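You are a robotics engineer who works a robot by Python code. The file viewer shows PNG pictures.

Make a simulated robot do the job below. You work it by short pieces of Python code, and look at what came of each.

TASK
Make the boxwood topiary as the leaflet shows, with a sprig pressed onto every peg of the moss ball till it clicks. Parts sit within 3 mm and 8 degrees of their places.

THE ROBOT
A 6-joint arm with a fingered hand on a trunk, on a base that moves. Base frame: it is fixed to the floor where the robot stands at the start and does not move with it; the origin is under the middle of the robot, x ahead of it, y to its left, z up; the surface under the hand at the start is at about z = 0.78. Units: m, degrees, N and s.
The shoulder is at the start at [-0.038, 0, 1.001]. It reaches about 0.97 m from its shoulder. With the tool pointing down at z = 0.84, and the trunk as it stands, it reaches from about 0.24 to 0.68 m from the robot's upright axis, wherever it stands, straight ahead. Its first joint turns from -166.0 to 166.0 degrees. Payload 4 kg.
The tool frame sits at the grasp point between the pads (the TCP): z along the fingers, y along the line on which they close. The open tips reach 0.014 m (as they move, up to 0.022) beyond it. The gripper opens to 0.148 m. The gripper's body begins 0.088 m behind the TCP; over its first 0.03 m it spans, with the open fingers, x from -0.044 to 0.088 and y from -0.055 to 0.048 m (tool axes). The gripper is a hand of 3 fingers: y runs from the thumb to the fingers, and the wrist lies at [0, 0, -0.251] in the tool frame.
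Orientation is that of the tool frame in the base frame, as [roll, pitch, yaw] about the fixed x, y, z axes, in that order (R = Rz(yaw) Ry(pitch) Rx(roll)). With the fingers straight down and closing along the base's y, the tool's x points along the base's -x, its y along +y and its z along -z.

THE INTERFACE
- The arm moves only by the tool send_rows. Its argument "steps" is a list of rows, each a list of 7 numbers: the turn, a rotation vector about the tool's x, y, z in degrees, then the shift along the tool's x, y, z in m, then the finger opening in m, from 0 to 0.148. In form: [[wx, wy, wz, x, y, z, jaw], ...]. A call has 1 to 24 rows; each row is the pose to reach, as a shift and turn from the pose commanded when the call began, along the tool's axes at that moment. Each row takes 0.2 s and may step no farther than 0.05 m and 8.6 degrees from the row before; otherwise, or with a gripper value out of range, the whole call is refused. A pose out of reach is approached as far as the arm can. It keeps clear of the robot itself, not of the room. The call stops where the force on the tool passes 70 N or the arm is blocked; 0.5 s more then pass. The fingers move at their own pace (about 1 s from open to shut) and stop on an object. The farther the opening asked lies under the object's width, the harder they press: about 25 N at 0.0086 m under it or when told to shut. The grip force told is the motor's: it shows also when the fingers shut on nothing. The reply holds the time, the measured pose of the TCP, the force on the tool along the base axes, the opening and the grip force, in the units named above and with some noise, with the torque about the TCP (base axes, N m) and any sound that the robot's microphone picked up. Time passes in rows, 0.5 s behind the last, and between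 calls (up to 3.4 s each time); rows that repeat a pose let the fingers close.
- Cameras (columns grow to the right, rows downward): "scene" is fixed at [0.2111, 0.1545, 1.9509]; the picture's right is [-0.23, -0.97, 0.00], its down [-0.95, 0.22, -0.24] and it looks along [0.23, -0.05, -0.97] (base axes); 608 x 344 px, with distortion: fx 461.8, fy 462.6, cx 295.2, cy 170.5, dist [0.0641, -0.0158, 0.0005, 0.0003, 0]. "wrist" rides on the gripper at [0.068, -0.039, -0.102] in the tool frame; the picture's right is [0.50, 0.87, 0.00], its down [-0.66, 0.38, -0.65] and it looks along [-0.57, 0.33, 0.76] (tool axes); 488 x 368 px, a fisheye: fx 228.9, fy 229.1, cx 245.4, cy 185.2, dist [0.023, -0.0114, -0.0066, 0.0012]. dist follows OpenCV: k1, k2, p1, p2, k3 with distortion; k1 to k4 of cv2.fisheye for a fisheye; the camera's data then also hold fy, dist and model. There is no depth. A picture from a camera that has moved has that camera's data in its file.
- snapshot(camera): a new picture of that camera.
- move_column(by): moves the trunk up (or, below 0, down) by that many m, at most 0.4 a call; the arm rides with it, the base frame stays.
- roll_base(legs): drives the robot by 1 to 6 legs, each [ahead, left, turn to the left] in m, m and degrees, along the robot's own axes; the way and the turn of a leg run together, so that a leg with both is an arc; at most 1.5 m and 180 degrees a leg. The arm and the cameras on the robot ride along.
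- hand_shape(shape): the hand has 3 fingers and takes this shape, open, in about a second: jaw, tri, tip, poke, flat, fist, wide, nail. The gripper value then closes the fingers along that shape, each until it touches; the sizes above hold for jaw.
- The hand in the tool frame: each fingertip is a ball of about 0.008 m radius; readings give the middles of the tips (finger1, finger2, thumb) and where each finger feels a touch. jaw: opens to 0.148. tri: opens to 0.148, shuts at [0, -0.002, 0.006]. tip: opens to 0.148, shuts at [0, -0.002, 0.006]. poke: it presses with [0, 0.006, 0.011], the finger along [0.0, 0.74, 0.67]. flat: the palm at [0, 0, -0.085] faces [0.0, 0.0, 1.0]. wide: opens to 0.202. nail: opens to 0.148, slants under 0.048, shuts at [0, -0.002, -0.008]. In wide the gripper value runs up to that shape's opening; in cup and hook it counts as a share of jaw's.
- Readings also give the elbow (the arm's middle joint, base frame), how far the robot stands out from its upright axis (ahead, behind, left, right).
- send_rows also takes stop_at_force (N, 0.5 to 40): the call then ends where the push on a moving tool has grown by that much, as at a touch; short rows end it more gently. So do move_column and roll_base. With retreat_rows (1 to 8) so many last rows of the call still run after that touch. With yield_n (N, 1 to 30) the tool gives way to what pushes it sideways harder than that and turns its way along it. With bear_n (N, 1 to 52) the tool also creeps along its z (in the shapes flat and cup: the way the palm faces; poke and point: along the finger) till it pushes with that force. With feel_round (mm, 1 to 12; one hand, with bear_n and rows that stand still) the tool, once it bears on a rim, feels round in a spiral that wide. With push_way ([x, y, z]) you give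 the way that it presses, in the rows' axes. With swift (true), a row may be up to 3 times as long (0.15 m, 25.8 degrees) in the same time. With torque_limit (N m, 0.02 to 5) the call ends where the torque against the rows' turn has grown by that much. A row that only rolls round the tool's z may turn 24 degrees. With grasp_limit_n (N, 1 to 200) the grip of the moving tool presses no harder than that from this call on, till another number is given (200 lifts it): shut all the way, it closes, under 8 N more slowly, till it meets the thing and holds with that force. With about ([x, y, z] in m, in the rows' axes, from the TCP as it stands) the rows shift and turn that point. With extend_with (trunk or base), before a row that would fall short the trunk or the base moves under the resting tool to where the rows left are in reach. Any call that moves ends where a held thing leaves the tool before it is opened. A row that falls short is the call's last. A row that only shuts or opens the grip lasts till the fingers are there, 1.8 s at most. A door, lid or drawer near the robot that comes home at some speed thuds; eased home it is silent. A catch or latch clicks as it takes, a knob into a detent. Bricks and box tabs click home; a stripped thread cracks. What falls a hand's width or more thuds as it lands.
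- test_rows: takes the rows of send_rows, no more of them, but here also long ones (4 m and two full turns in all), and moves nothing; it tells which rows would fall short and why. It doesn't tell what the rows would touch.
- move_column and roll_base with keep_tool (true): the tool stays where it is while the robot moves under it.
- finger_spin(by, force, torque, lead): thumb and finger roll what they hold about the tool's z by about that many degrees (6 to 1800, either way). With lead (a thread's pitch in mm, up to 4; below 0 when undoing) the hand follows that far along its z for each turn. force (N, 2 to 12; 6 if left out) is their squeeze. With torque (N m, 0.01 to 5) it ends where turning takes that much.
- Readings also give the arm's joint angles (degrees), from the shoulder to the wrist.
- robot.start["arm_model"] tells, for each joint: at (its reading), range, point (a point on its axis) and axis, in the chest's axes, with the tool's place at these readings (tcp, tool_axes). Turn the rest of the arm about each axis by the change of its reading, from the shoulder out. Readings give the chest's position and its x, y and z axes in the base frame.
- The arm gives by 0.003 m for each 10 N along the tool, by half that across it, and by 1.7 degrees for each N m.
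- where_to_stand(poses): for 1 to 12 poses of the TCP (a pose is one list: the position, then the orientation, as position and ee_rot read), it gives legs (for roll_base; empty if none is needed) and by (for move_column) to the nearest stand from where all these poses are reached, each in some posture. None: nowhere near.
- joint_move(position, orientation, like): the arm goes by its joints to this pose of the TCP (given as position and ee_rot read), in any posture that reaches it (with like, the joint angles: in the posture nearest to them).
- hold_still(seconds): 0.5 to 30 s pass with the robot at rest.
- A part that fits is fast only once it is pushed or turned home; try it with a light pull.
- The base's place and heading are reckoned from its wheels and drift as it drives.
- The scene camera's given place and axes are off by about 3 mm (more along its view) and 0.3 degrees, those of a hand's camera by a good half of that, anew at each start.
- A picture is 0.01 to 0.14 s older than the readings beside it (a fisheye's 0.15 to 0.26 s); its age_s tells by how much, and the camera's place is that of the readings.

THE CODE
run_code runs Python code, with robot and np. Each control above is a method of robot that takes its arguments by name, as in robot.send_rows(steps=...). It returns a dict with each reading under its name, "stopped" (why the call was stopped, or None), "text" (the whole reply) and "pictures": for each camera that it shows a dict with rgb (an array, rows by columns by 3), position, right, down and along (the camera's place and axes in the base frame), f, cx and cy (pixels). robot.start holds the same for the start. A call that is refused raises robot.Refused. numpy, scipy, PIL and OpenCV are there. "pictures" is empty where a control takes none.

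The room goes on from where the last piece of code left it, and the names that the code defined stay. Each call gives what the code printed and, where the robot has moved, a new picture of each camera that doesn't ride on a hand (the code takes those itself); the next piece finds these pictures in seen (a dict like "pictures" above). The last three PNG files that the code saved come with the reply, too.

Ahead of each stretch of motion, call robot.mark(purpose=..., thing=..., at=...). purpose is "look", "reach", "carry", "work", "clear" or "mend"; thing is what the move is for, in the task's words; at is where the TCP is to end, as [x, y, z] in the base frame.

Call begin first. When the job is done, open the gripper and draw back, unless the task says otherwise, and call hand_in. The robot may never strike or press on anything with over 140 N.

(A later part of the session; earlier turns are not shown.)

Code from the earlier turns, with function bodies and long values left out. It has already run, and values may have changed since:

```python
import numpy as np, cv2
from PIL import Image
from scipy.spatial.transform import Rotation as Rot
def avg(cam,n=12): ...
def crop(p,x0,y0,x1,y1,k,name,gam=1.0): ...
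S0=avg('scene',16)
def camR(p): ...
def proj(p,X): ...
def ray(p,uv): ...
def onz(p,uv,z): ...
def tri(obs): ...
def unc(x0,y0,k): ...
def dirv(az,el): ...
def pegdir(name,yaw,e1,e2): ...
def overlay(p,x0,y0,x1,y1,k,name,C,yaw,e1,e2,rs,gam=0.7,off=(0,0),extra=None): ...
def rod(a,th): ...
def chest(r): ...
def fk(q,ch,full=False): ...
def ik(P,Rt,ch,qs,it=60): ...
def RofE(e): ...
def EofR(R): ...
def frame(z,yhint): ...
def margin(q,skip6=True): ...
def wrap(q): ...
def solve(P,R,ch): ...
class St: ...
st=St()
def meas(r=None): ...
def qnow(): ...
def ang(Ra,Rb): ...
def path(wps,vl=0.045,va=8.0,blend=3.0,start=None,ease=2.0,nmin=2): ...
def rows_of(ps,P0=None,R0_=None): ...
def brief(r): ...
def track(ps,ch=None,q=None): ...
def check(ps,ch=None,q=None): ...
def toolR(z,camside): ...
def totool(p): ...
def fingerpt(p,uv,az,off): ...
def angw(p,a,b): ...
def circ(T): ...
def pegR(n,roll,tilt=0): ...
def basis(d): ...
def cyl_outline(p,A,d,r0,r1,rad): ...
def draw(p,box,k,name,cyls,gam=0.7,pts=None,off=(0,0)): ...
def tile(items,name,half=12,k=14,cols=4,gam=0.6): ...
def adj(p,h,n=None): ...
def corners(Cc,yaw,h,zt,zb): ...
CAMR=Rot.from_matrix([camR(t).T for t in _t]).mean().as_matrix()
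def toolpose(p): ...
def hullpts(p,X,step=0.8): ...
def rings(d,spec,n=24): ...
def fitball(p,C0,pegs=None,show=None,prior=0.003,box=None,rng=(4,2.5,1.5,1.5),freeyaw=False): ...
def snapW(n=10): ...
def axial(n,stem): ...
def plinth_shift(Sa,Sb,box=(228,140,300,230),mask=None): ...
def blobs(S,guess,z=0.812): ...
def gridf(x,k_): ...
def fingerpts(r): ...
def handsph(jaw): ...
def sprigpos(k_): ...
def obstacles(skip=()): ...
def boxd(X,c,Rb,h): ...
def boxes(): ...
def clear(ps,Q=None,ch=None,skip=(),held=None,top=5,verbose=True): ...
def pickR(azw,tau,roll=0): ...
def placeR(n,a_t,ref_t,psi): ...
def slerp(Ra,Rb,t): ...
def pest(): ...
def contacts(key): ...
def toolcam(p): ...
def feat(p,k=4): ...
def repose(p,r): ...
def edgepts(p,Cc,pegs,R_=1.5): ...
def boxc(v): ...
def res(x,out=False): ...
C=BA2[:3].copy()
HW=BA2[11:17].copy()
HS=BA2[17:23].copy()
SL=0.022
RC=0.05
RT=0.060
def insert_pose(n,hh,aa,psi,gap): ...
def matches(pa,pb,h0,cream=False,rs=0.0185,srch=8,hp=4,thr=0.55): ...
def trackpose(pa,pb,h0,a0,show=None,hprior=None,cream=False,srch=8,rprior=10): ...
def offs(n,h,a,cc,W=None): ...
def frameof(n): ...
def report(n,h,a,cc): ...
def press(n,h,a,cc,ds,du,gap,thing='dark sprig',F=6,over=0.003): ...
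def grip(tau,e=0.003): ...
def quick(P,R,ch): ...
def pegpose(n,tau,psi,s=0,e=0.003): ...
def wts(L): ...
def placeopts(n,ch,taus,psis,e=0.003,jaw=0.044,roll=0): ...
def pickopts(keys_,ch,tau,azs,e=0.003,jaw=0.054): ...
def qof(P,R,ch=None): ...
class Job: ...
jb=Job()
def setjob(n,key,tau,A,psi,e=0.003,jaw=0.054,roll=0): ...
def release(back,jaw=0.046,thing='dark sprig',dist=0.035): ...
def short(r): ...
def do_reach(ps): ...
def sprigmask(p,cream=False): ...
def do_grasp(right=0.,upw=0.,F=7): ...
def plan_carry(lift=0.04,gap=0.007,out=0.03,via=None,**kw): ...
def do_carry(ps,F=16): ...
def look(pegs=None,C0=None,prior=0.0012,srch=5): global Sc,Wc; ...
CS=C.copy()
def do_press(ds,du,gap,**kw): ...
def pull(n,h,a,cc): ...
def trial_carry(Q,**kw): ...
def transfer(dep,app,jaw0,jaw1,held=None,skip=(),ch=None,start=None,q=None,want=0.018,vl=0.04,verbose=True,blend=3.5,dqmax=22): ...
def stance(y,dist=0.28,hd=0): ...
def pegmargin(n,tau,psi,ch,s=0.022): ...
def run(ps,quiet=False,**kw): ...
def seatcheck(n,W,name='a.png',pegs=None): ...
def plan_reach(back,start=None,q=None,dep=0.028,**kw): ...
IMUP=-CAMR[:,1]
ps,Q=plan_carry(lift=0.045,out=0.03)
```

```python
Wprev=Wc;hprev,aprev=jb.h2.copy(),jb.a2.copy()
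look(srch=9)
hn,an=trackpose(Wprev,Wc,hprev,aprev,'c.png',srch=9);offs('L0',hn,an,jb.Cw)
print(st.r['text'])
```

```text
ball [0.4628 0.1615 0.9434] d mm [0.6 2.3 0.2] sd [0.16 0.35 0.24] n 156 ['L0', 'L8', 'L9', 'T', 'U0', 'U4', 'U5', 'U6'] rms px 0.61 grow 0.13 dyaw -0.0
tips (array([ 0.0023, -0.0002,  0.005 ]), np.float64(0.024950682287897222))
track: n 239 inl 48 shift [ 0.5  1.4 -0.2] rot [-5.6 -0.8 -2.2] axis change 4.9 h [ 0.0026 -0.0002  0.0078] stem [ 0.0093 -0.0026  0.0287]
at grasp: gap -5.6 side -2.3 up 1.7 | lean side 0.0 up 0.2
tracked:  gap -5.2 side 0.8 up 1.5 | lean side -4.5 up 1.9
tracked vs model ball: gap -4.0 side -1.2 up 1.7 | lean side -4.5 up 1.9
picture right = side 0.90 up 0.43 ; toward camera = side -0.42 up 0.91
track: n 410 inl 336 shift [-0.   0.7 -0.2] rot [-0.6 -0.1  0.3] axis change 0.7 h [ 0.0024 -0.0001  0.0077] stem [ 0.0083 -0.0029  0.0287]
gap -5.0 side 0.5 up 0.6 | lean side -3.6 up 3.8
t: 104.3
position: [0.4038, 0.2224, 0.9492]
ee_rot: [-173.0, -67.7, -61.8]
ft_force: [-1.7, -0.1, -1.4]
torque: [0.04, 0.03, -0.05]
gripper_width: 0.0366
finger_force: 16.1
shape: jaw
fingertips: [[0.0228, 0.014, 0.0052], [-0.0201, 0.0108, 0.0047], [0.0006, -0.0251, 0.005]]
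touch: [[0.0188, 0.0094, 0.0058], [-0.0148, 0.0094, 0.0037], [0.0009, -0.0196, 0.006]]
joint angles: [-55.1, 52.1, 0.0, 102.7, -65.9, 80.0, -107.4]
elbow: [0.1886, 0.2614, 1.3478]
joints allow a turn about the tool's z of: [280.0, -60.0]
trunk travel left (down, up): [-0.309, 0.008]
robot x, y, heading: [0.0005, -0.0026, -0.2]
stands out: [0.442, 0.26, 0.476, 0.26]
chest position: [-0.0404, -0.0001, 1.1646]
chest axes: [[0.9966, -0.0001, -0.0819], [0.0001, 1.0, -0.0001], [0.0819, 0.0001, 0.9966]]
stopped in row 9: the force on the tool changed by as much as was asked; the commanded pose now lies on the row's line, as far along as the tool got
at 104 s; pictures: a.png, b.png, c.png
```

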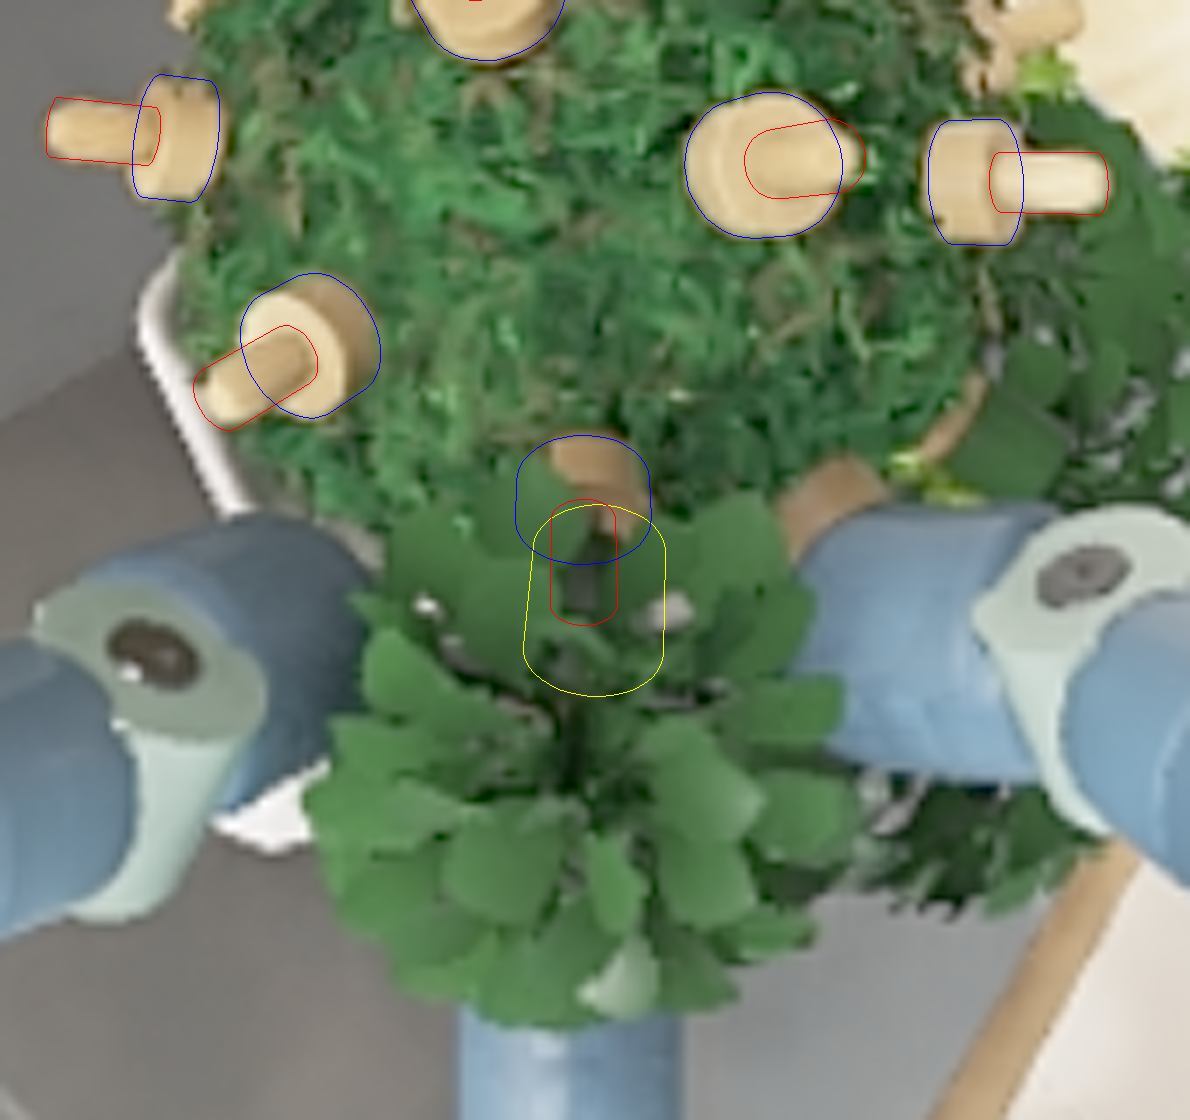

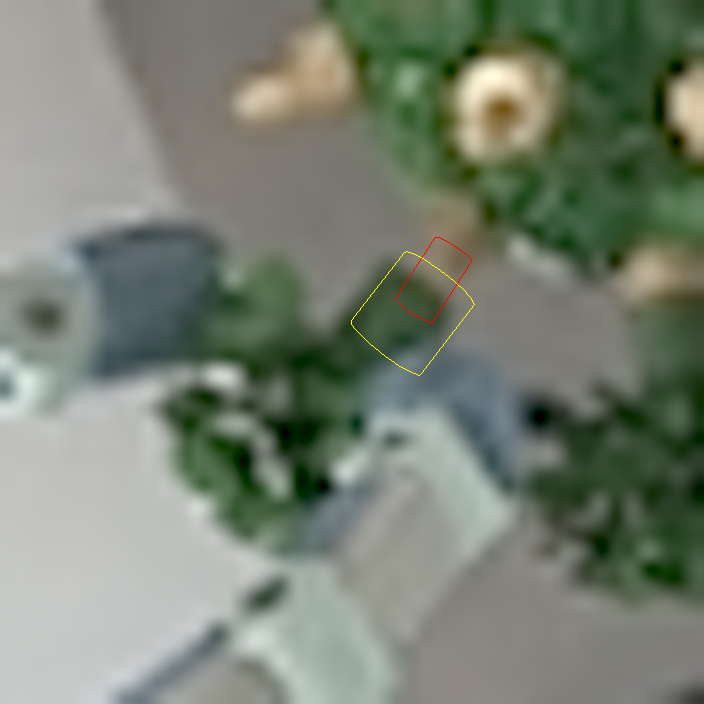

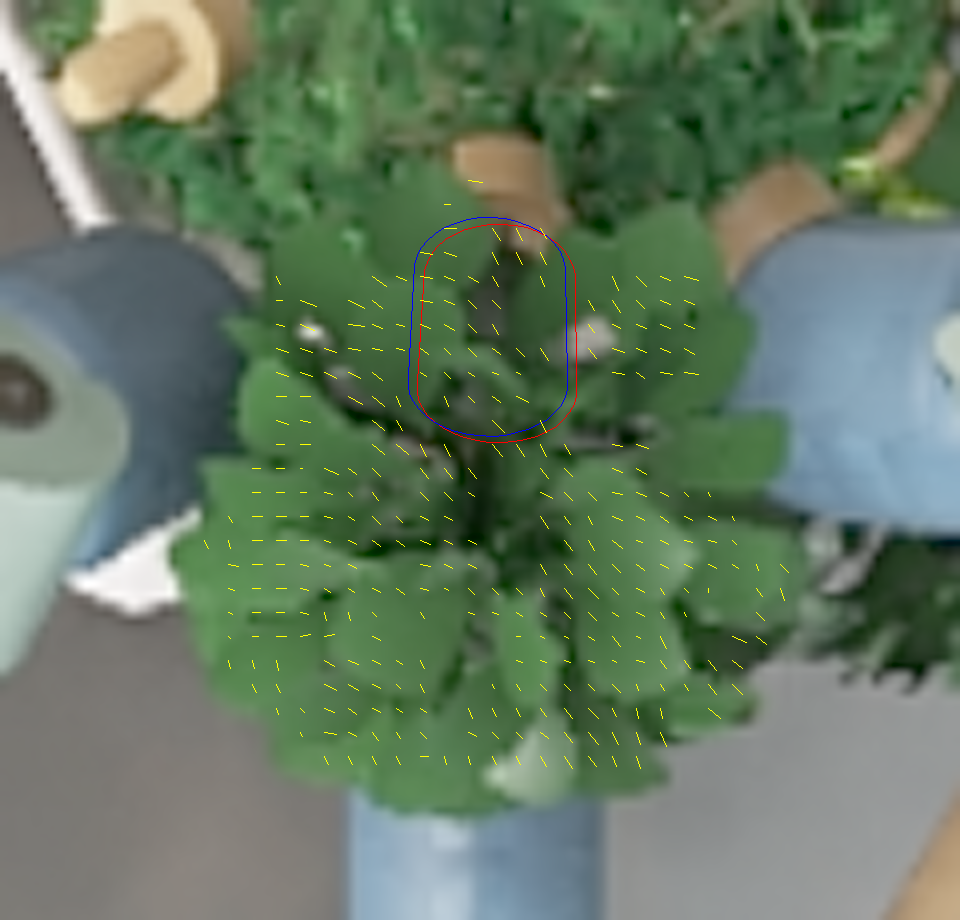

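```python
def enh(p,box,k=8):
    x0,y0,x1,y1=box;im=cv2.resize(np.asarray(p['rgb'],np.float32)[y0:y1,x0:x1],None,fx=k,fy=k,interpolation=cv2.INTER_CUBIC)
    im=(255*(np.clip(im*1.5,0,255)/255)**0.65).astype(np.uint8)
    for x in range(0,im.shape[1],80): im[::4,x]=(255,0,0)
    for y in range(0,im.shape[0],80): im[y,::4]=(255,0,0)
    return im
box=(198,105,296,205)
Image.fromarray(np.hstack([enh(jb.Wb,box),enh(Wprev,box)])).save('a.png')
cam,(X,A,B)=matches(jb.Wb,Wprev,jb.h1,srch=10,hp=6,thr=0.5)
o=np.ascontiguousarray(enh(Wprev,box,10))
for a_,b_ in zip(A,B):
    p0=tuple(np.round((a_-box[:2]+.5)*10).astype(int));p1=tuple(np.round((b_-box[:2]+.5)*10).astype(int));cv2.line(o,p0,p1,(255,255,0),1);cv2.circle(o,p1,2,(0,0,255),-1)
Image.fromarray(o).save('b.png')
crop(Sc,235,180,275,220,20,'c.png',0.5)
```

```text
at 104 s; pictures: a.png, b.png, c.png
```

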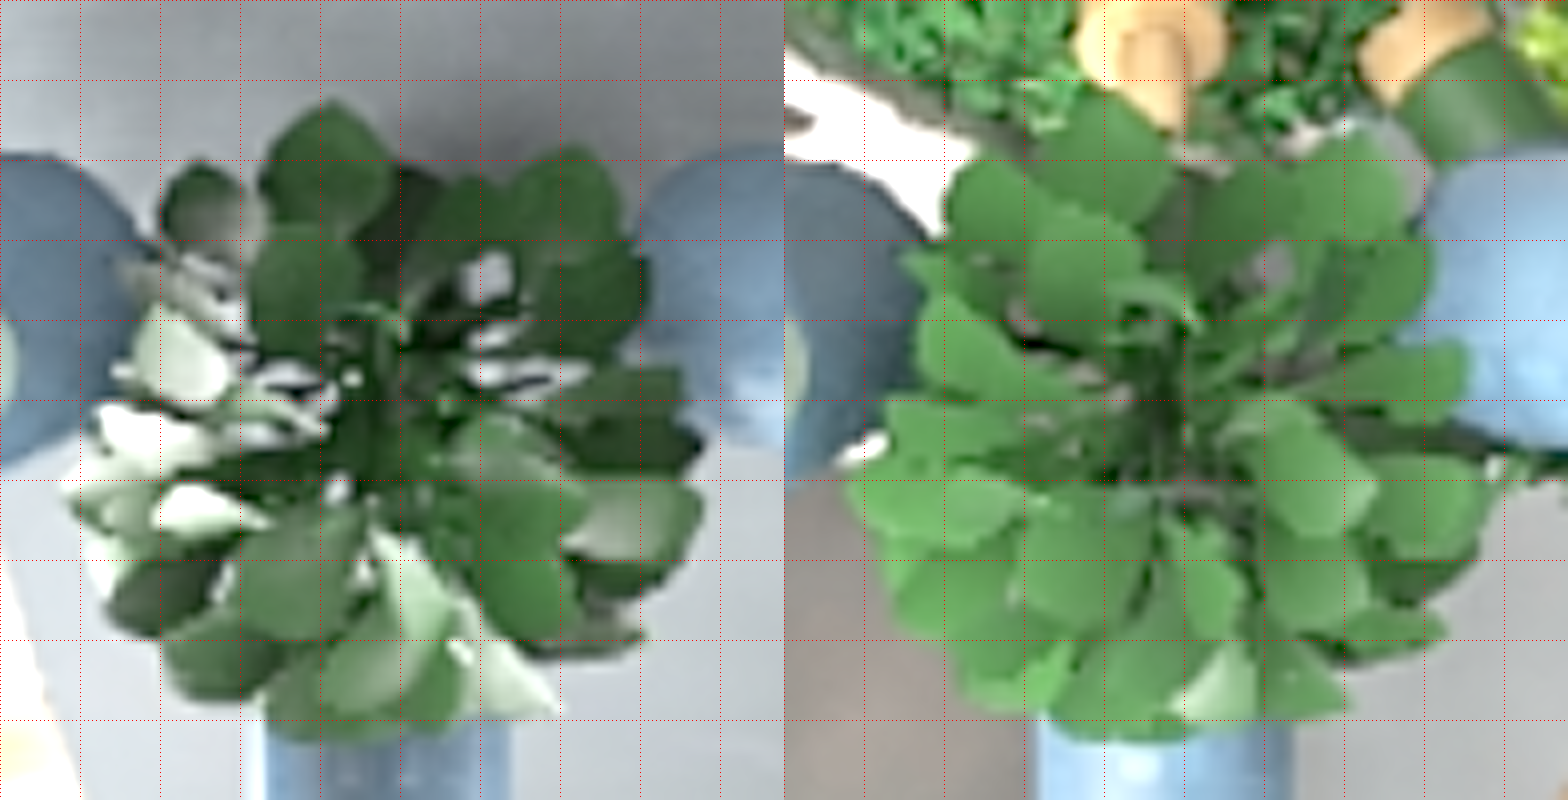

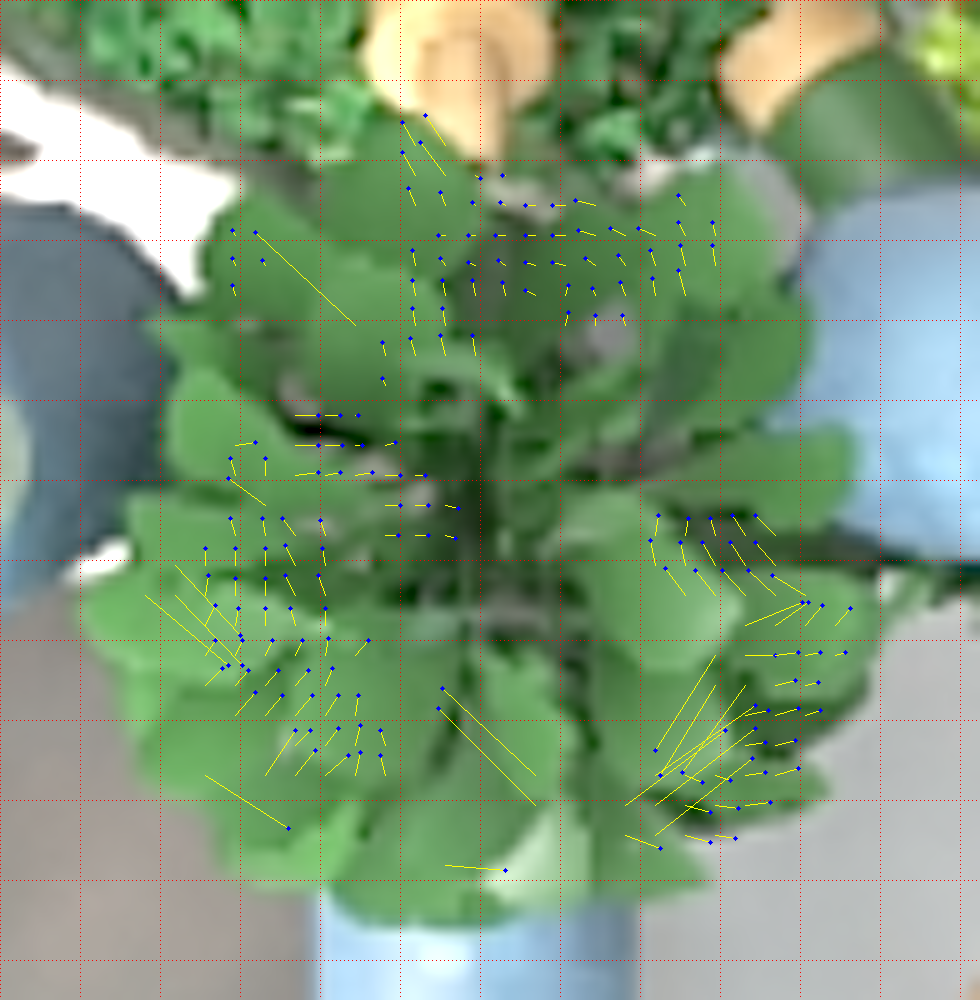

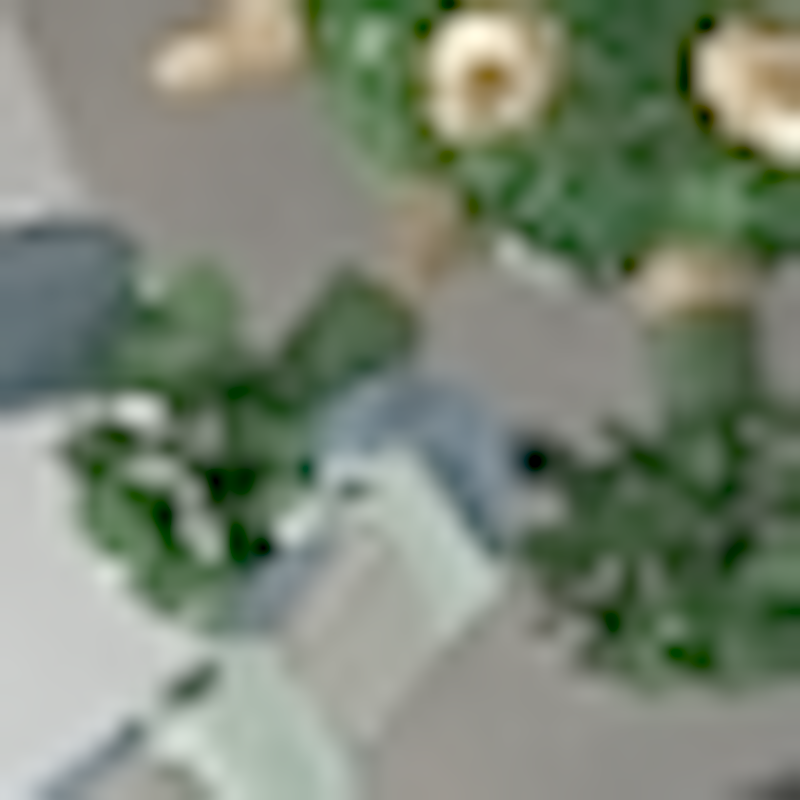

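```python
def press(n,h,a,cc,ds,du,gap,thing='dark sprig',F=6,over=0.0035,lean=0.85,purpose='work'):
    d,side,up=frameof(n);R0_=st.R.copy();Aw=Wc['R']@a;rv=np.cross(Aw,d)*lean;stem=h-a*SL
    R=Rot.from_rotvec(rv).as_matrix()@R0_
    Pa=st.P+R0_@stem-R@stem+side*ds*1e-3+up*du*1e-3;g=gap*1e-3;L=g+RT-RC+over
    robot.mark(purpose=purpose,thing=thing,at=list(Pa-d*(g+RT-RC)))
    s0=max(0,g-0.004);ss=[s0*0.5,s0+0.0005,s0+0.0015];ss+=list(np.linspace(ss[-1],L,int(np.ceil((L-ss[-1])/0.002))+1)[1:])
    rows=[(Pa-d*s,R,0) for s in ss];rows[0]=(0.3*st.P+0.7*Pa-d*ss[0],slerp(R0_,R,0.7),0)
    r=run(rows,stop_at_force=F,quiet=True)
    if r['stopped']: st.P=Pa+d*((pest()-Wc['P']+Wc['Pcmd']-Pa)@d);st.R=R
    print('press: turned %.1f'%np.degrees(np.linalg.norm(rv)),'tips',r['fingertips'],'grip',r['finger_force'],[k for k in r if k.startswith('stopped in')],len(rows));report(n,h,a,cc)
    return 'snap' in str(r.get('heard')) or 'click' in str(r.get('heard'))
jb.h2=(jb.h2+hn)/2;jb.a2=(jb.a2+an)/np.linalg.norm(jb.a2+an)
do_press(0.2,-0.3,-3.5,F=7,lean=1.0)
```

```text
press: turned 5.0 tips [[0.0228, 0.014, 0.0052], [-0.0197, 0.0124, 0.0054], [0.0006, -0.0251, 0.005]] grip 15.4 ['stopped in row 8'] 8
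  seat gap -2.6 side 1.7 up 0.5 | F out 4.1 side -0.1 up -1.1 | heard None | stopped True
NOT HOME ['L3', 'L4', 'L2', 'L1']
plinth corners px [(0.36, -0.13, 0.952), (2.77, -0.59, 0.774), (0.03, -0.18, 0.931), (-0.11, -0.01, 0.936)]
at 107 s; pictures: scene, a.png, b.png
```

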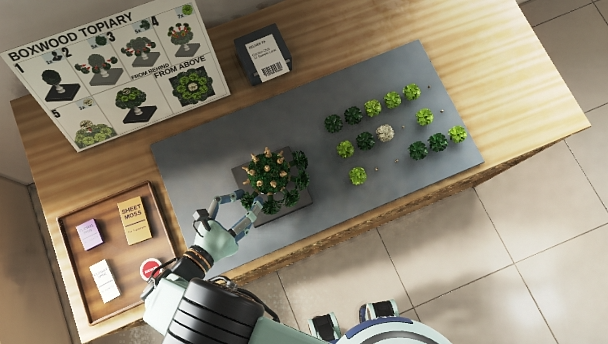

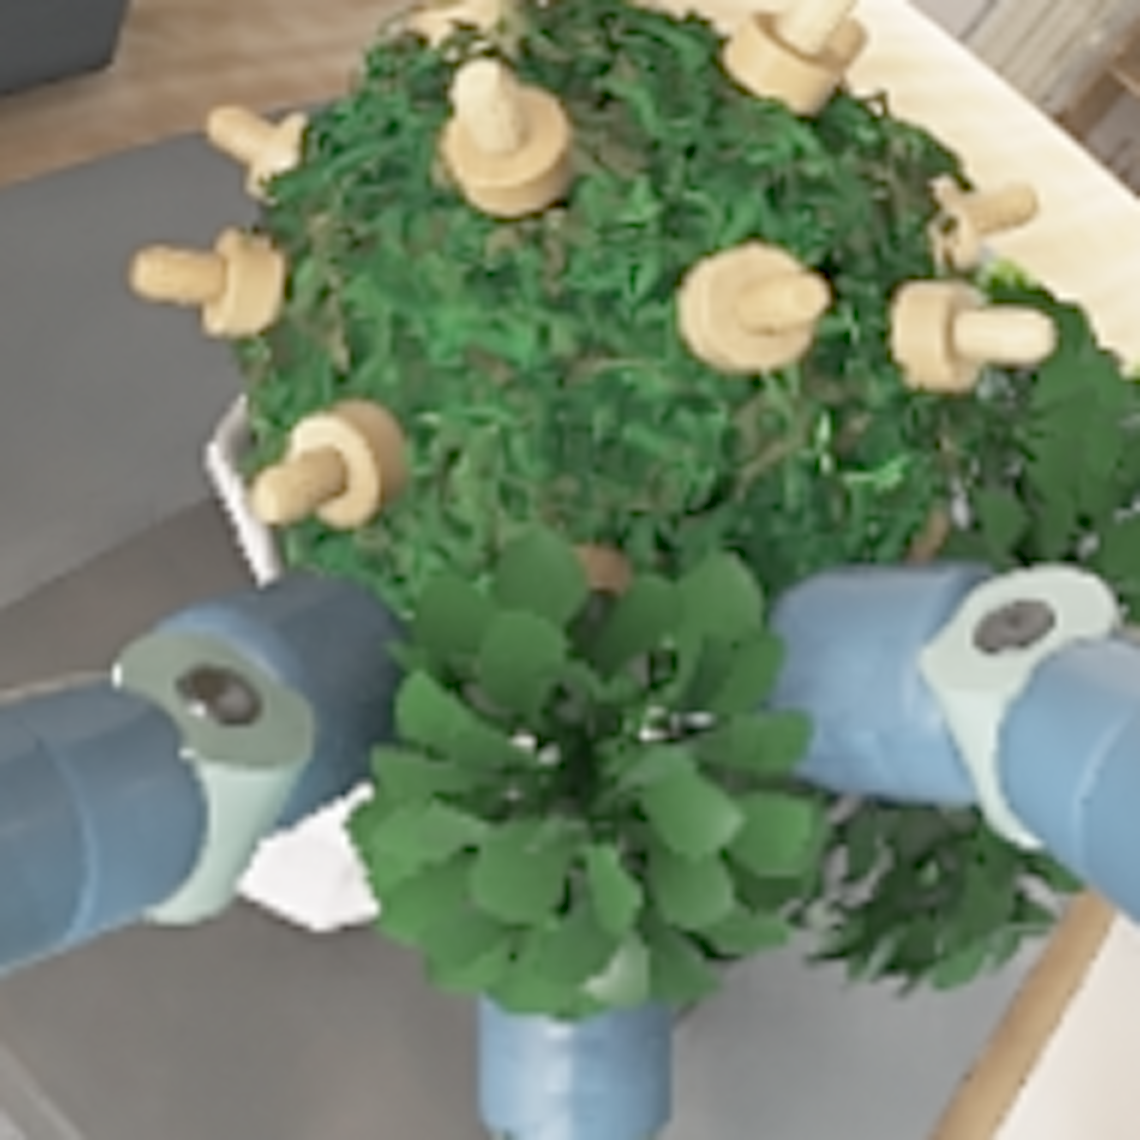

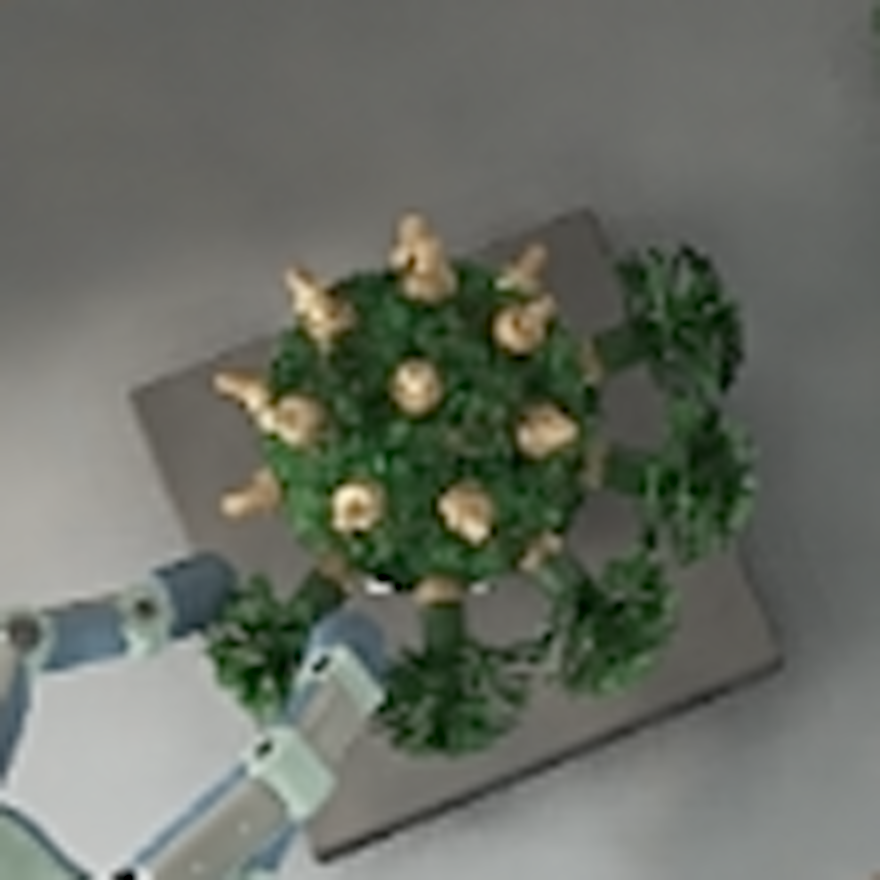

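```python
print(st.r['text'])
Wprev=Wc;hprev,aprev=jb.h2.copy(),jb.a2.copy()
Wc=snapW(14);Wc['Pcmd']=st.P.copy();Sc=avg('scene',16)
jb.Cw,_=fitball(adj(Wc,HW),C,pegs=['L8','L9','T','U0','U4','U5','U6'],prior=0.002,freeyaw=True)
hn,an=trackpose(Wprev,Wc,hprev,aprev,srch=6);offs('L0',hn,an,jb.Cw)
seatcheck('L0',Wc,pegs=['L8','L9','T','U0','U4','U5','U6'])
d=frameof('L0')[0];d1=frameof('L1')[0]
draw(adj(Sc,HS),(238,180,288,220),20,'b.png',[(CS,d,RC,RC+0.012,0.006),(CS,d1,RC,RC+0.012,0.006)],gam=0.5);
```

```text
t: 106.7
position: [0.4065, 0.2152, 0.9468]
ee_rot: [-169.6, -70.6, -61.0]
ft_force: [-2.9, 3.0, -1.0]
torque: [0.02, 0.01, 0.01]
gripper_width: 0.0365
finger_force: 15.4
shape: jaw
fingertips: [[0.0228, 0.014, 0.0052], [-0.0197, 0.0124, 0.0054], [0.0006, -0.0251, 0.005]]
touch: [[0.0189, 0.0114, 0.0063], [-0.0161, 0.0104, 0.0031], [0.0004, -0.0202, 0.0045]]
joint angles: [-55.2, 52.8, 0.0, 105.9, -71.2, 80.1, -103.5]
elbow: [0.1911, 0.2639, 1.3421]
joints allow a turn about the tool's z of: [270.0, -60.0]
trunk travel left (down, up): [-0.309, 0.007]
robot x, y, heading: [0.0005, -0.0026, -0.2]
stands out: [0.44, 0.26, 0.462, 0.26]
chest position: [-0.0404, 0.0002, 1.1646]
chest axes: [[0.9966, -0.0001, -0.0818], [0.0001, 1.0, -0.0003], [0.0818, 0.0003, 0.9966]]
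stopped in row 8: the force on the tool changed by as much as was asked; the commanded pose now lies on the row's line, as far along as the tool got
ball [0.4628 0.1611 0.9436] d mm [0.6 2.  0.4] sd [0.18 0.32 0.22] n 142 ['L8', 'L9', 'T', 'U0', 'U4', 'U5', 'U6'] rms px 0.48 grow 0.2 dyaw 0.18
track: n 417 inl 352 shift [ 0.   0.3 -0.1] rot [-0.1 -0.2 -0.2] axis change 0.2 h [0.0025 0.0002 0.0077] stem [ 0.0088 -0.0024  0.0286]
gap -12.1 side 1.4 up 0.4 | lean side -0.0 up 0.1
ball [0.4628 0.161  0.9435] d mm [0.6 1.9 0.4] sd [0.18 0.32 0.22] n 142 ['L8', 'L9', 'T', 'U0', 'U4', 'U5', 'U6'] rms px 0.46 grow 0.23 dyaw 0.0
at 107 s; pictures: a.png, b.png
```

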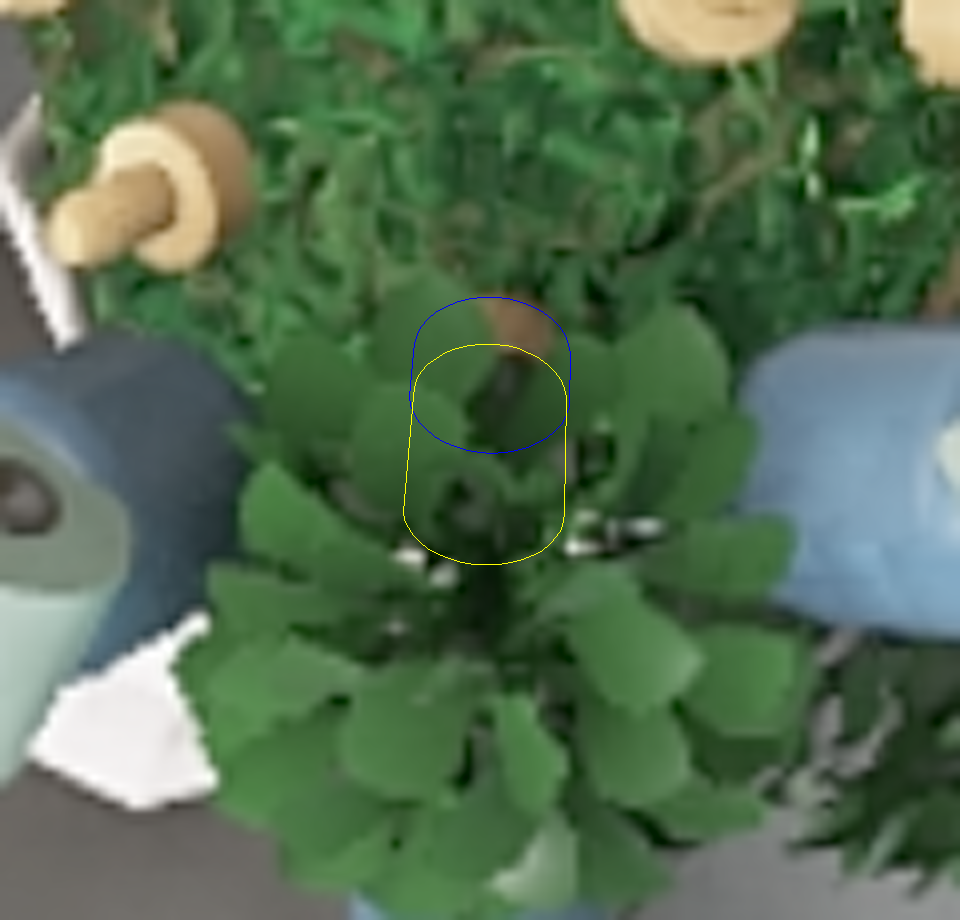

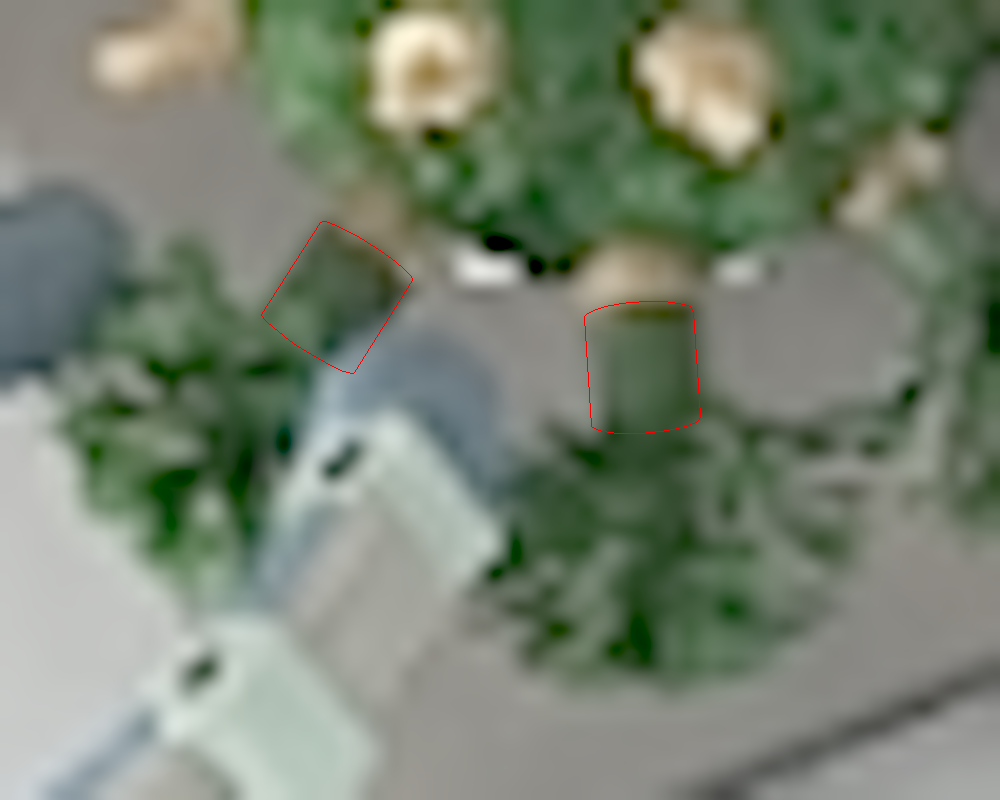

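```python
jb.h2,jb.a2=hn,an
P0=st.P.copy();R=st.R.copy();m0=pest()
r=run([(P0-d*0.0005*i,R,0) for i in range(1,6)],stop_at_force=5,quiet=True)
if r['stopped']: st.P=P0+d*((pest()-m0)@d);st.R=R
print([k for k in r if k.startswith('stopped in')]);report('L0',hn,an,jb.Cw)
Sd=avg('scene',10);plinth_shift(S0,Sd)
```

```text
['stopped in row 5']
  seat gap -2.4 side 1.9 up 0.2 | F out 2.8 side -0.1 up -1.6 | heard None | stopped True
plinth corners px [(0.31, -0.32, 0.966), (2.86, -0.72, 0.78), (0.1, -0.02, 0.808), (-0.04, -0.15, 0.949)]
at 108 s; pictures: scene
```

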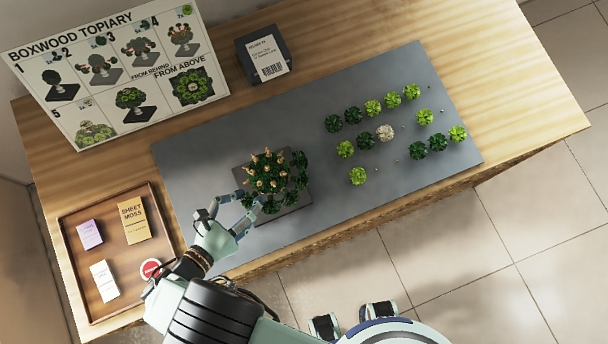

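```python
print(pull('L0',hn,an,jb.Cw));print(st.r['text'])
```

```text
pull: moved -0.1 mm []
  seat gap -2.5 side 2.0 up 0.5 | F out 1.7 side 0.3 up -3.6 | heard None | stopped False
False
t: 110.0
position: [0.4066, 0.2151, 0.9471]
ee_rot: [-169.8, -70.6, -60.8]
ft_force: [-1.5, 1.1, -3.5]
torque: [0.06, 0.08, -0.03]
gripper_width: 0.0365
finger_force: 15.5
shape: jaw
fingertips: [[0.0228, 0.014, 0.0052], [-0.0197, 0.0124, 0.0054], [0.0006, -0.0251, 0.005]]
touch: [[0.0187, 0.011, 0.0065], [-0.0151, 0.0116, 0.0042], [0.0016, -0.0196, 0.0049]]
joint angles: [-55.2, 52.7, 0.0, 106.0, -71.2, 80.1, -103.6]
elbow: [0.1911, 0.2639, 1.3421]
joints allow a turn about the tool's z of: [270.0, -60.0]
trunk travel left (down, up): [-0.309, 0.007]
robot x, y, heading: [0.0005, -0.0026, -0.2]
stands out: [0.44, 0.26, 0.462, 0.26]
chest position: [-0.0402, 0.0, 1.1646]
chest axes: [[0.9966, -0.0001, -0.0821], [0.0001, 1.0, -0.0002], [0.0821, 0.0002, 0.9966]]
at 110 s; pictures: scene
```

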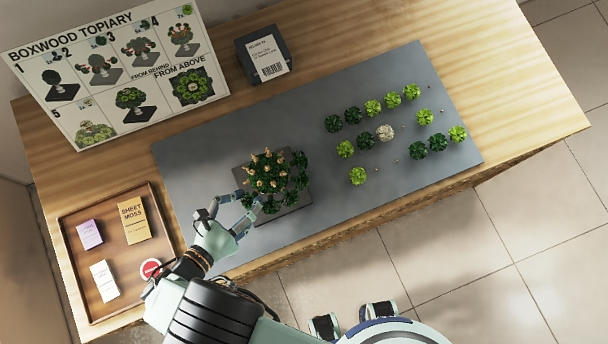

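```python
P0=st.P.copy();R=st.R.copy();m0=pest();d,side,up=frameof('L0')
robot.mark(purpose='mend',thing=jb.thing,at=list(P0+d*0.014))
r=run([(P0+d*s-up*min(s,0.0005),R,0) for s in (0.0005,0.001,0.0015,0.002,0.003,0.005,0.008,0.011,0.0135)],stop_at_force=5,quiet=True)
if r['stopped']: st.P=P0+d*((pest()-m0)@d);st.R=R
print([k for k in r if k.startswith('stopped in')]);report('L0',hn,an,jb.Cw)
Wprev=Wc;jb.Wb,jb.h1,jb.a1=Wprev,hn,an
look()
```

```text
[]
  seat gap 10.9 side 2.2 up 0.0 | F out -0.7 side -0.9 up -0.8 | heard None | stopped False
ball [0.4623 0.1604 0.9427] d mm [-0.   1.3 -0.5] sd [0.25 0.4  0.27] n 121 ['L0', 'L8', 'L9', 'T', 'U0', 'U5', 'U6'] rms px 0.58 grow 0.18 dyaw -0.0
tips (array([ 0.0029, -0.0013,  0.0059]), np.float64(0.025191209813444443))
track: n 373 inl 298 shift [ 0.5 -1.2  0.7] rot [ 0.9  0.1 -1.3] axis change 1.2 h [ 0.003  -0.001   0.0084] stem [ 0.0092 -0.004   0.0292]
at grasp: gap 0.6 side 1.5 up 1.0 | lean side -0.1 up -0.0
tracked:  gap -0.3 side -0.0 up 1.4 | lean side 1.1 up -0.0
tracked vs model ball: gap 0.6 side -1.0 up 0.9 | lean side 1.1 up -0.0
picture right = side 0.90 up 0.42 ; toward camera = side -0.43 up 0.90
at 112 s; pictures: scene, a.png, b.png
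```

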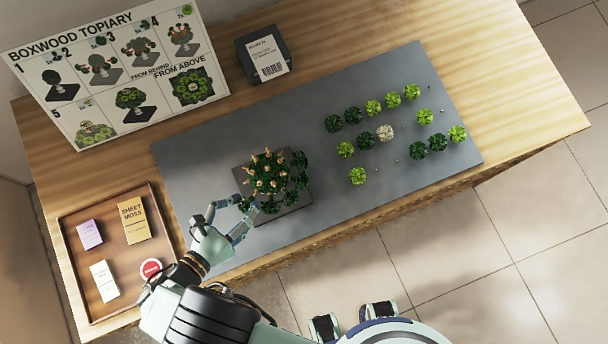

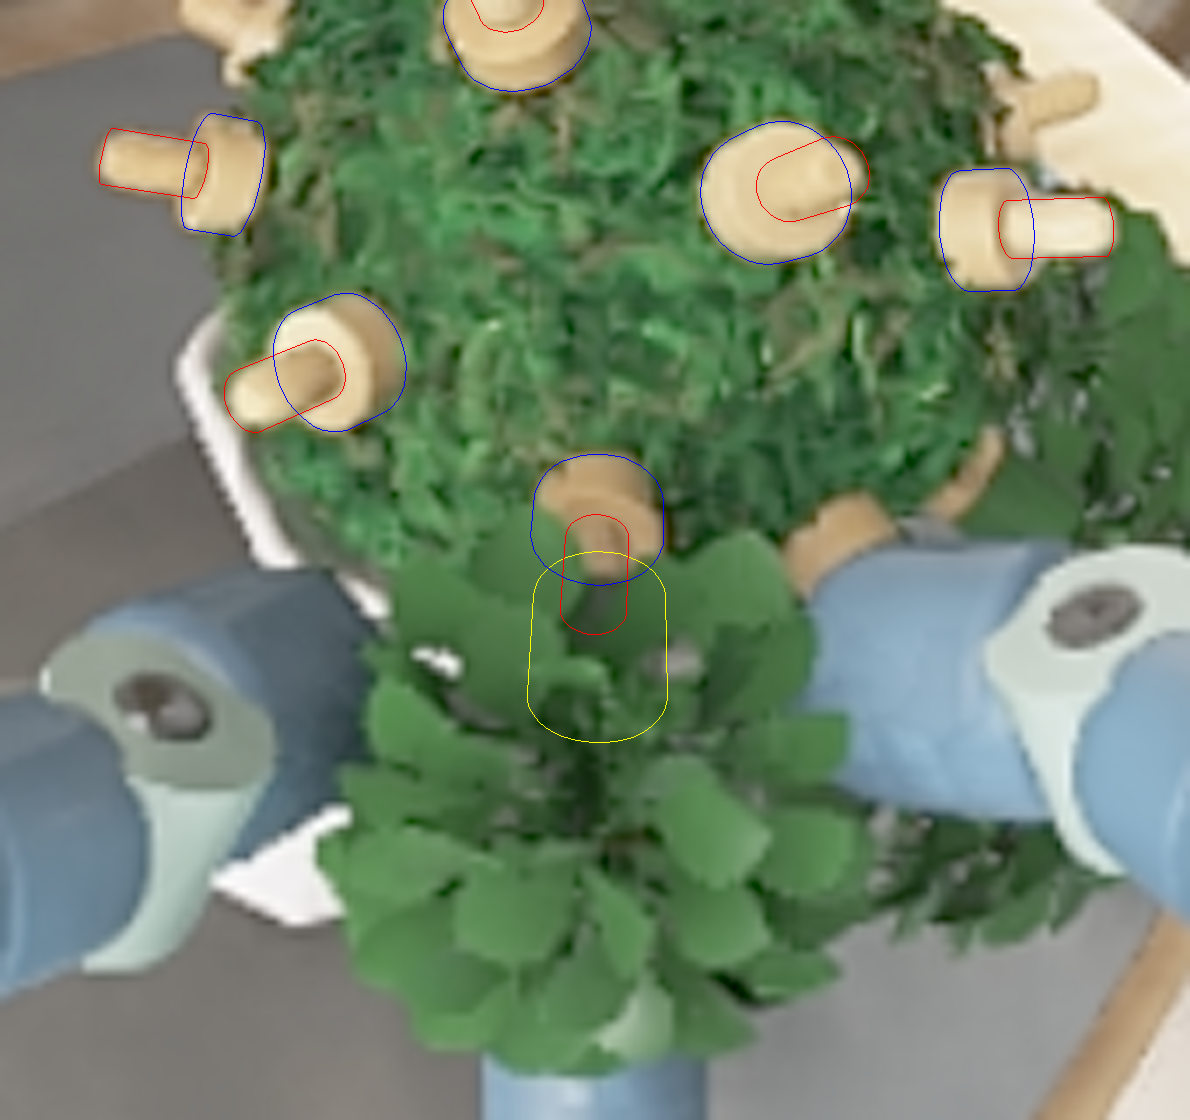

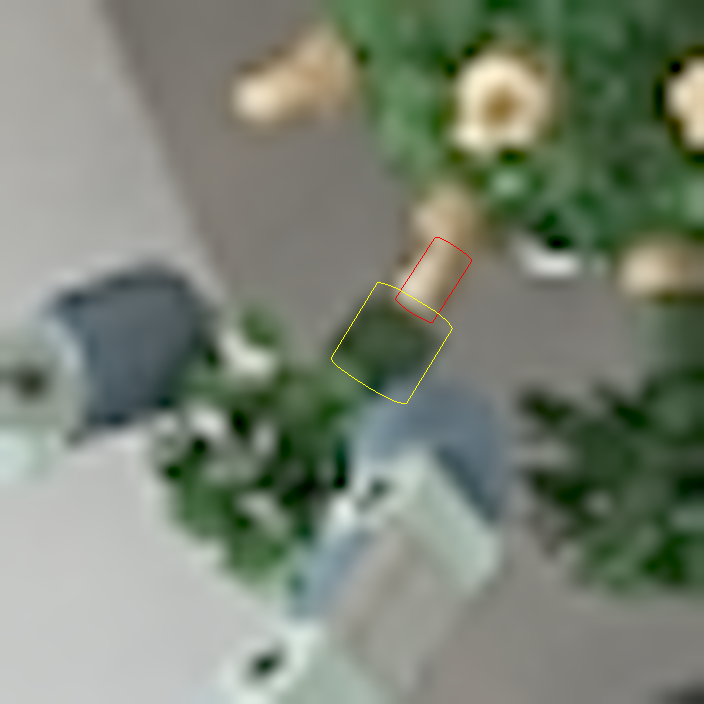

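```python
jb.h2=jb.h2+jb.a2*0.002
do_press(0.1,-1.2,1.7,F=7,lean=0.5)
```

```text
press: turned 0.6 tips [[0.023, 0.0129, 0.0053], [-0.0186, 0.011, 0.0052], [-0.0002, -0.0249, 0.0052]] grip 16.0 [] 10
  seat gap -1.6 side 0.1 up 0.2 | F out 3.8 side -0.7 up 2.1 | heard None | stopped False
NOT HOME ['L3', 'L4', 'L2', 'L1']
plinth corners px [(0.19, -0.19, 0.988), (2.71, -0.85, 0.802), (0.13, 0.05, 0.811), (0.01, -0.02, 0.944)]
at 115 s; pictures: scene, a.png, b.png
```

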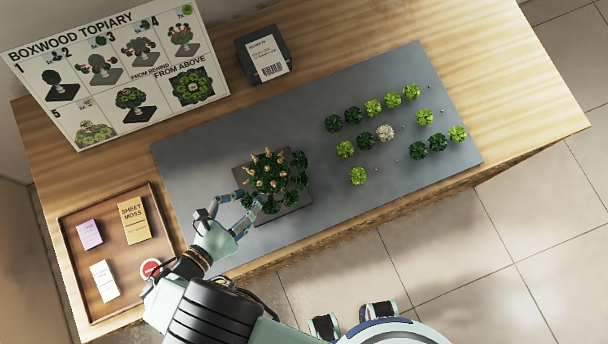

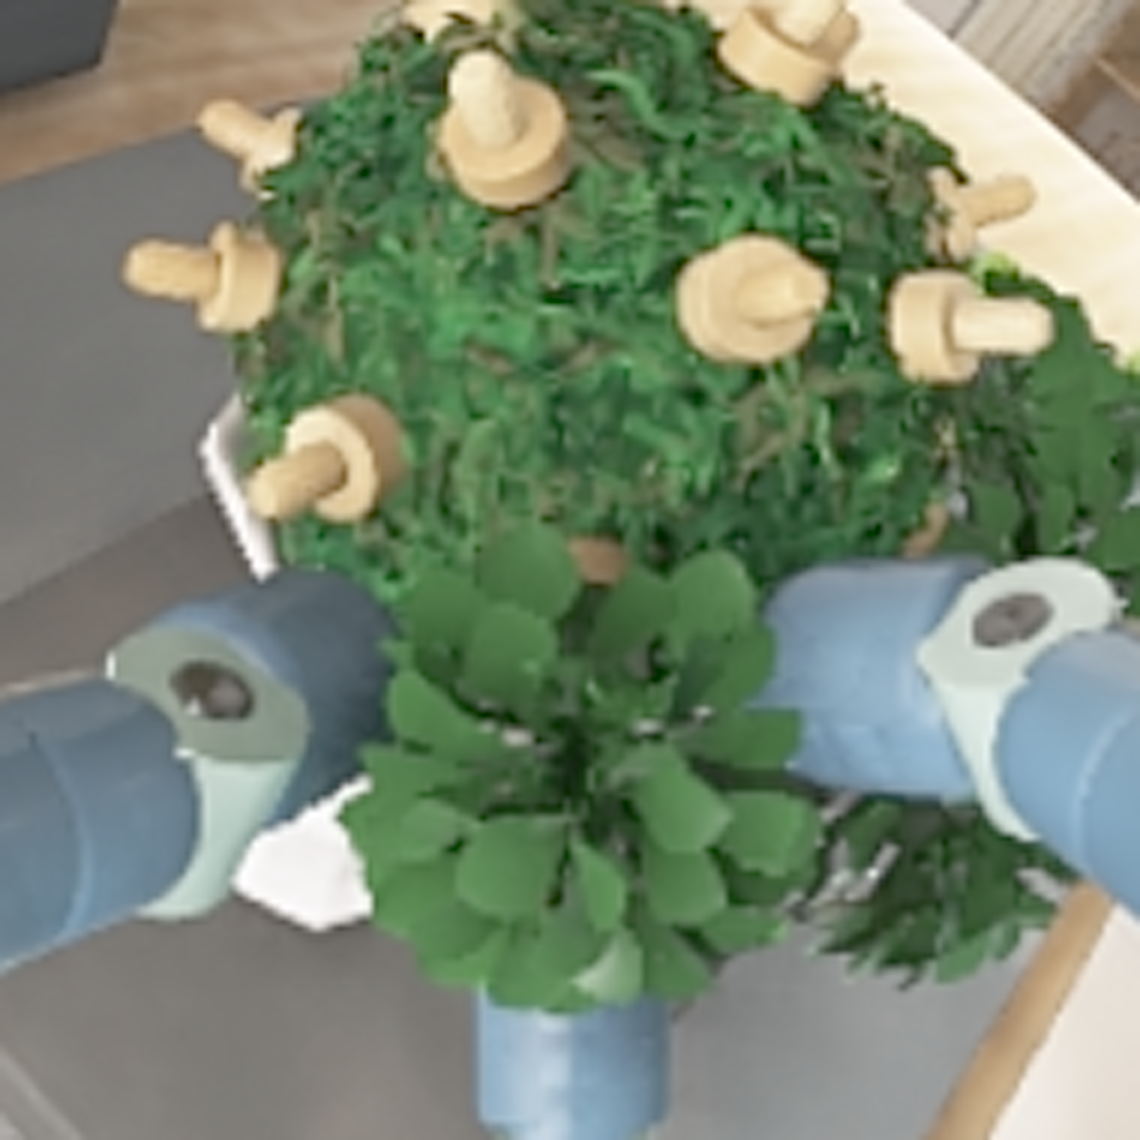

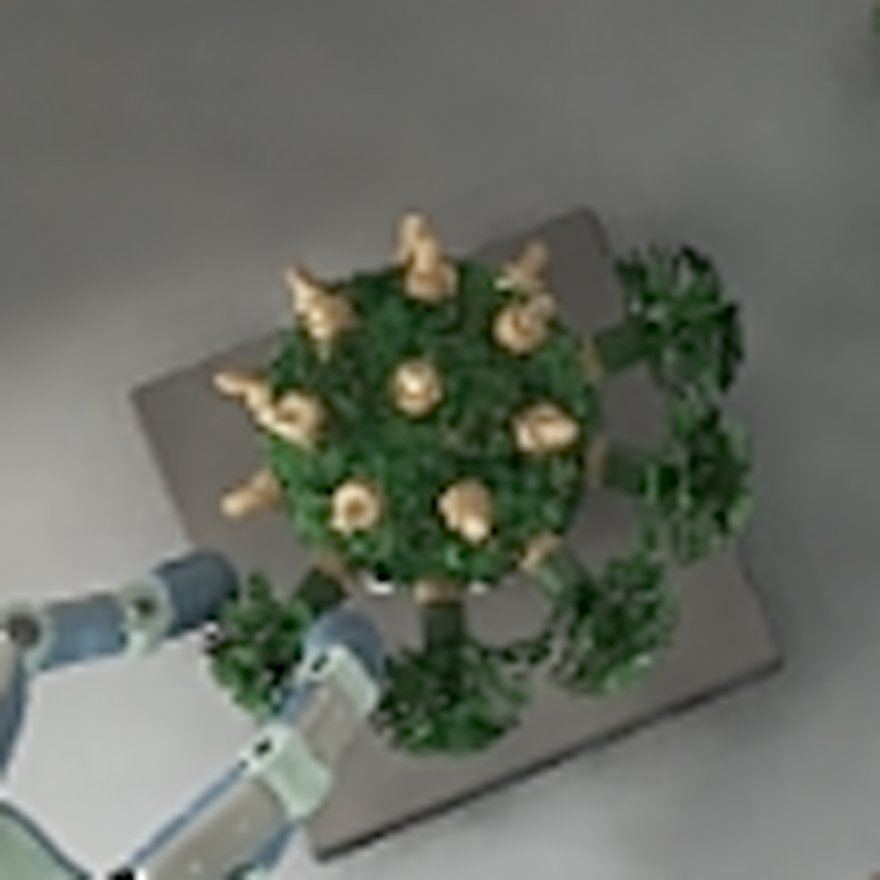

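```python
P0=st.P.copy();R=st.R.copy();m0=pest()
r=run([(P0-d*s+up*0.0003,R,0) for s in (0.0015,0.003,0.003)],stop_at_force=7,quiet=True)
if r['stopped']: st.P=P0+d*((pest()-m0)@d);st.R=R
print([k for k in r if k.startswith('stopped in')],r['fingertips'],r['torque']);report('L0',jb.h2,jb.a2,jb.Cw)
Sd=avg('scene',10);plinth_shift(S0,Sd)
def ballshift(Sa,Sb):
    a=cv2.cvtColor(Sa['rgb'],cv2.COLOR_RGB2GRAY);b=cv2.cvtColor(Sb['rgb'],cv2.COLOR_RGB2GRAY)
    cc,M=cv2.findTransformECC(a[150:188,250:286],b[150:188,250:286],np.eye(2,3,dtype=np.float32),cv2.MOTION_TRANSLATION,(3,50,1e-5),None,3);print('ball px',M[:,2].round(2),round(cc,3))
ballshift(S0,Sd);ballshift(S0,Sc)
```

```text
[] [[0.023, 0.0129, 0.0053], [-0.0186, 0.011, 0.0052], [-0.0002, -0.0249, 0.0052]] [-0.02, 0.03, -0.02]
  seat gap -2.5 side -1.0 up 1.1 | F out 7.4 side 0.4 up -0.1 | heard None | stopped False
plinth corners px [(0.54, -0.27, 0.932), (2.79, -0.91, 0.801), (0.14, -0.23, 0.88), (-0.04, -0.21, 0.939)]
ball px [ 0.25 -0.52] 0.948
ball px [ 0.12 -0.39] 0.954
at 115 s; pictures: scene
```

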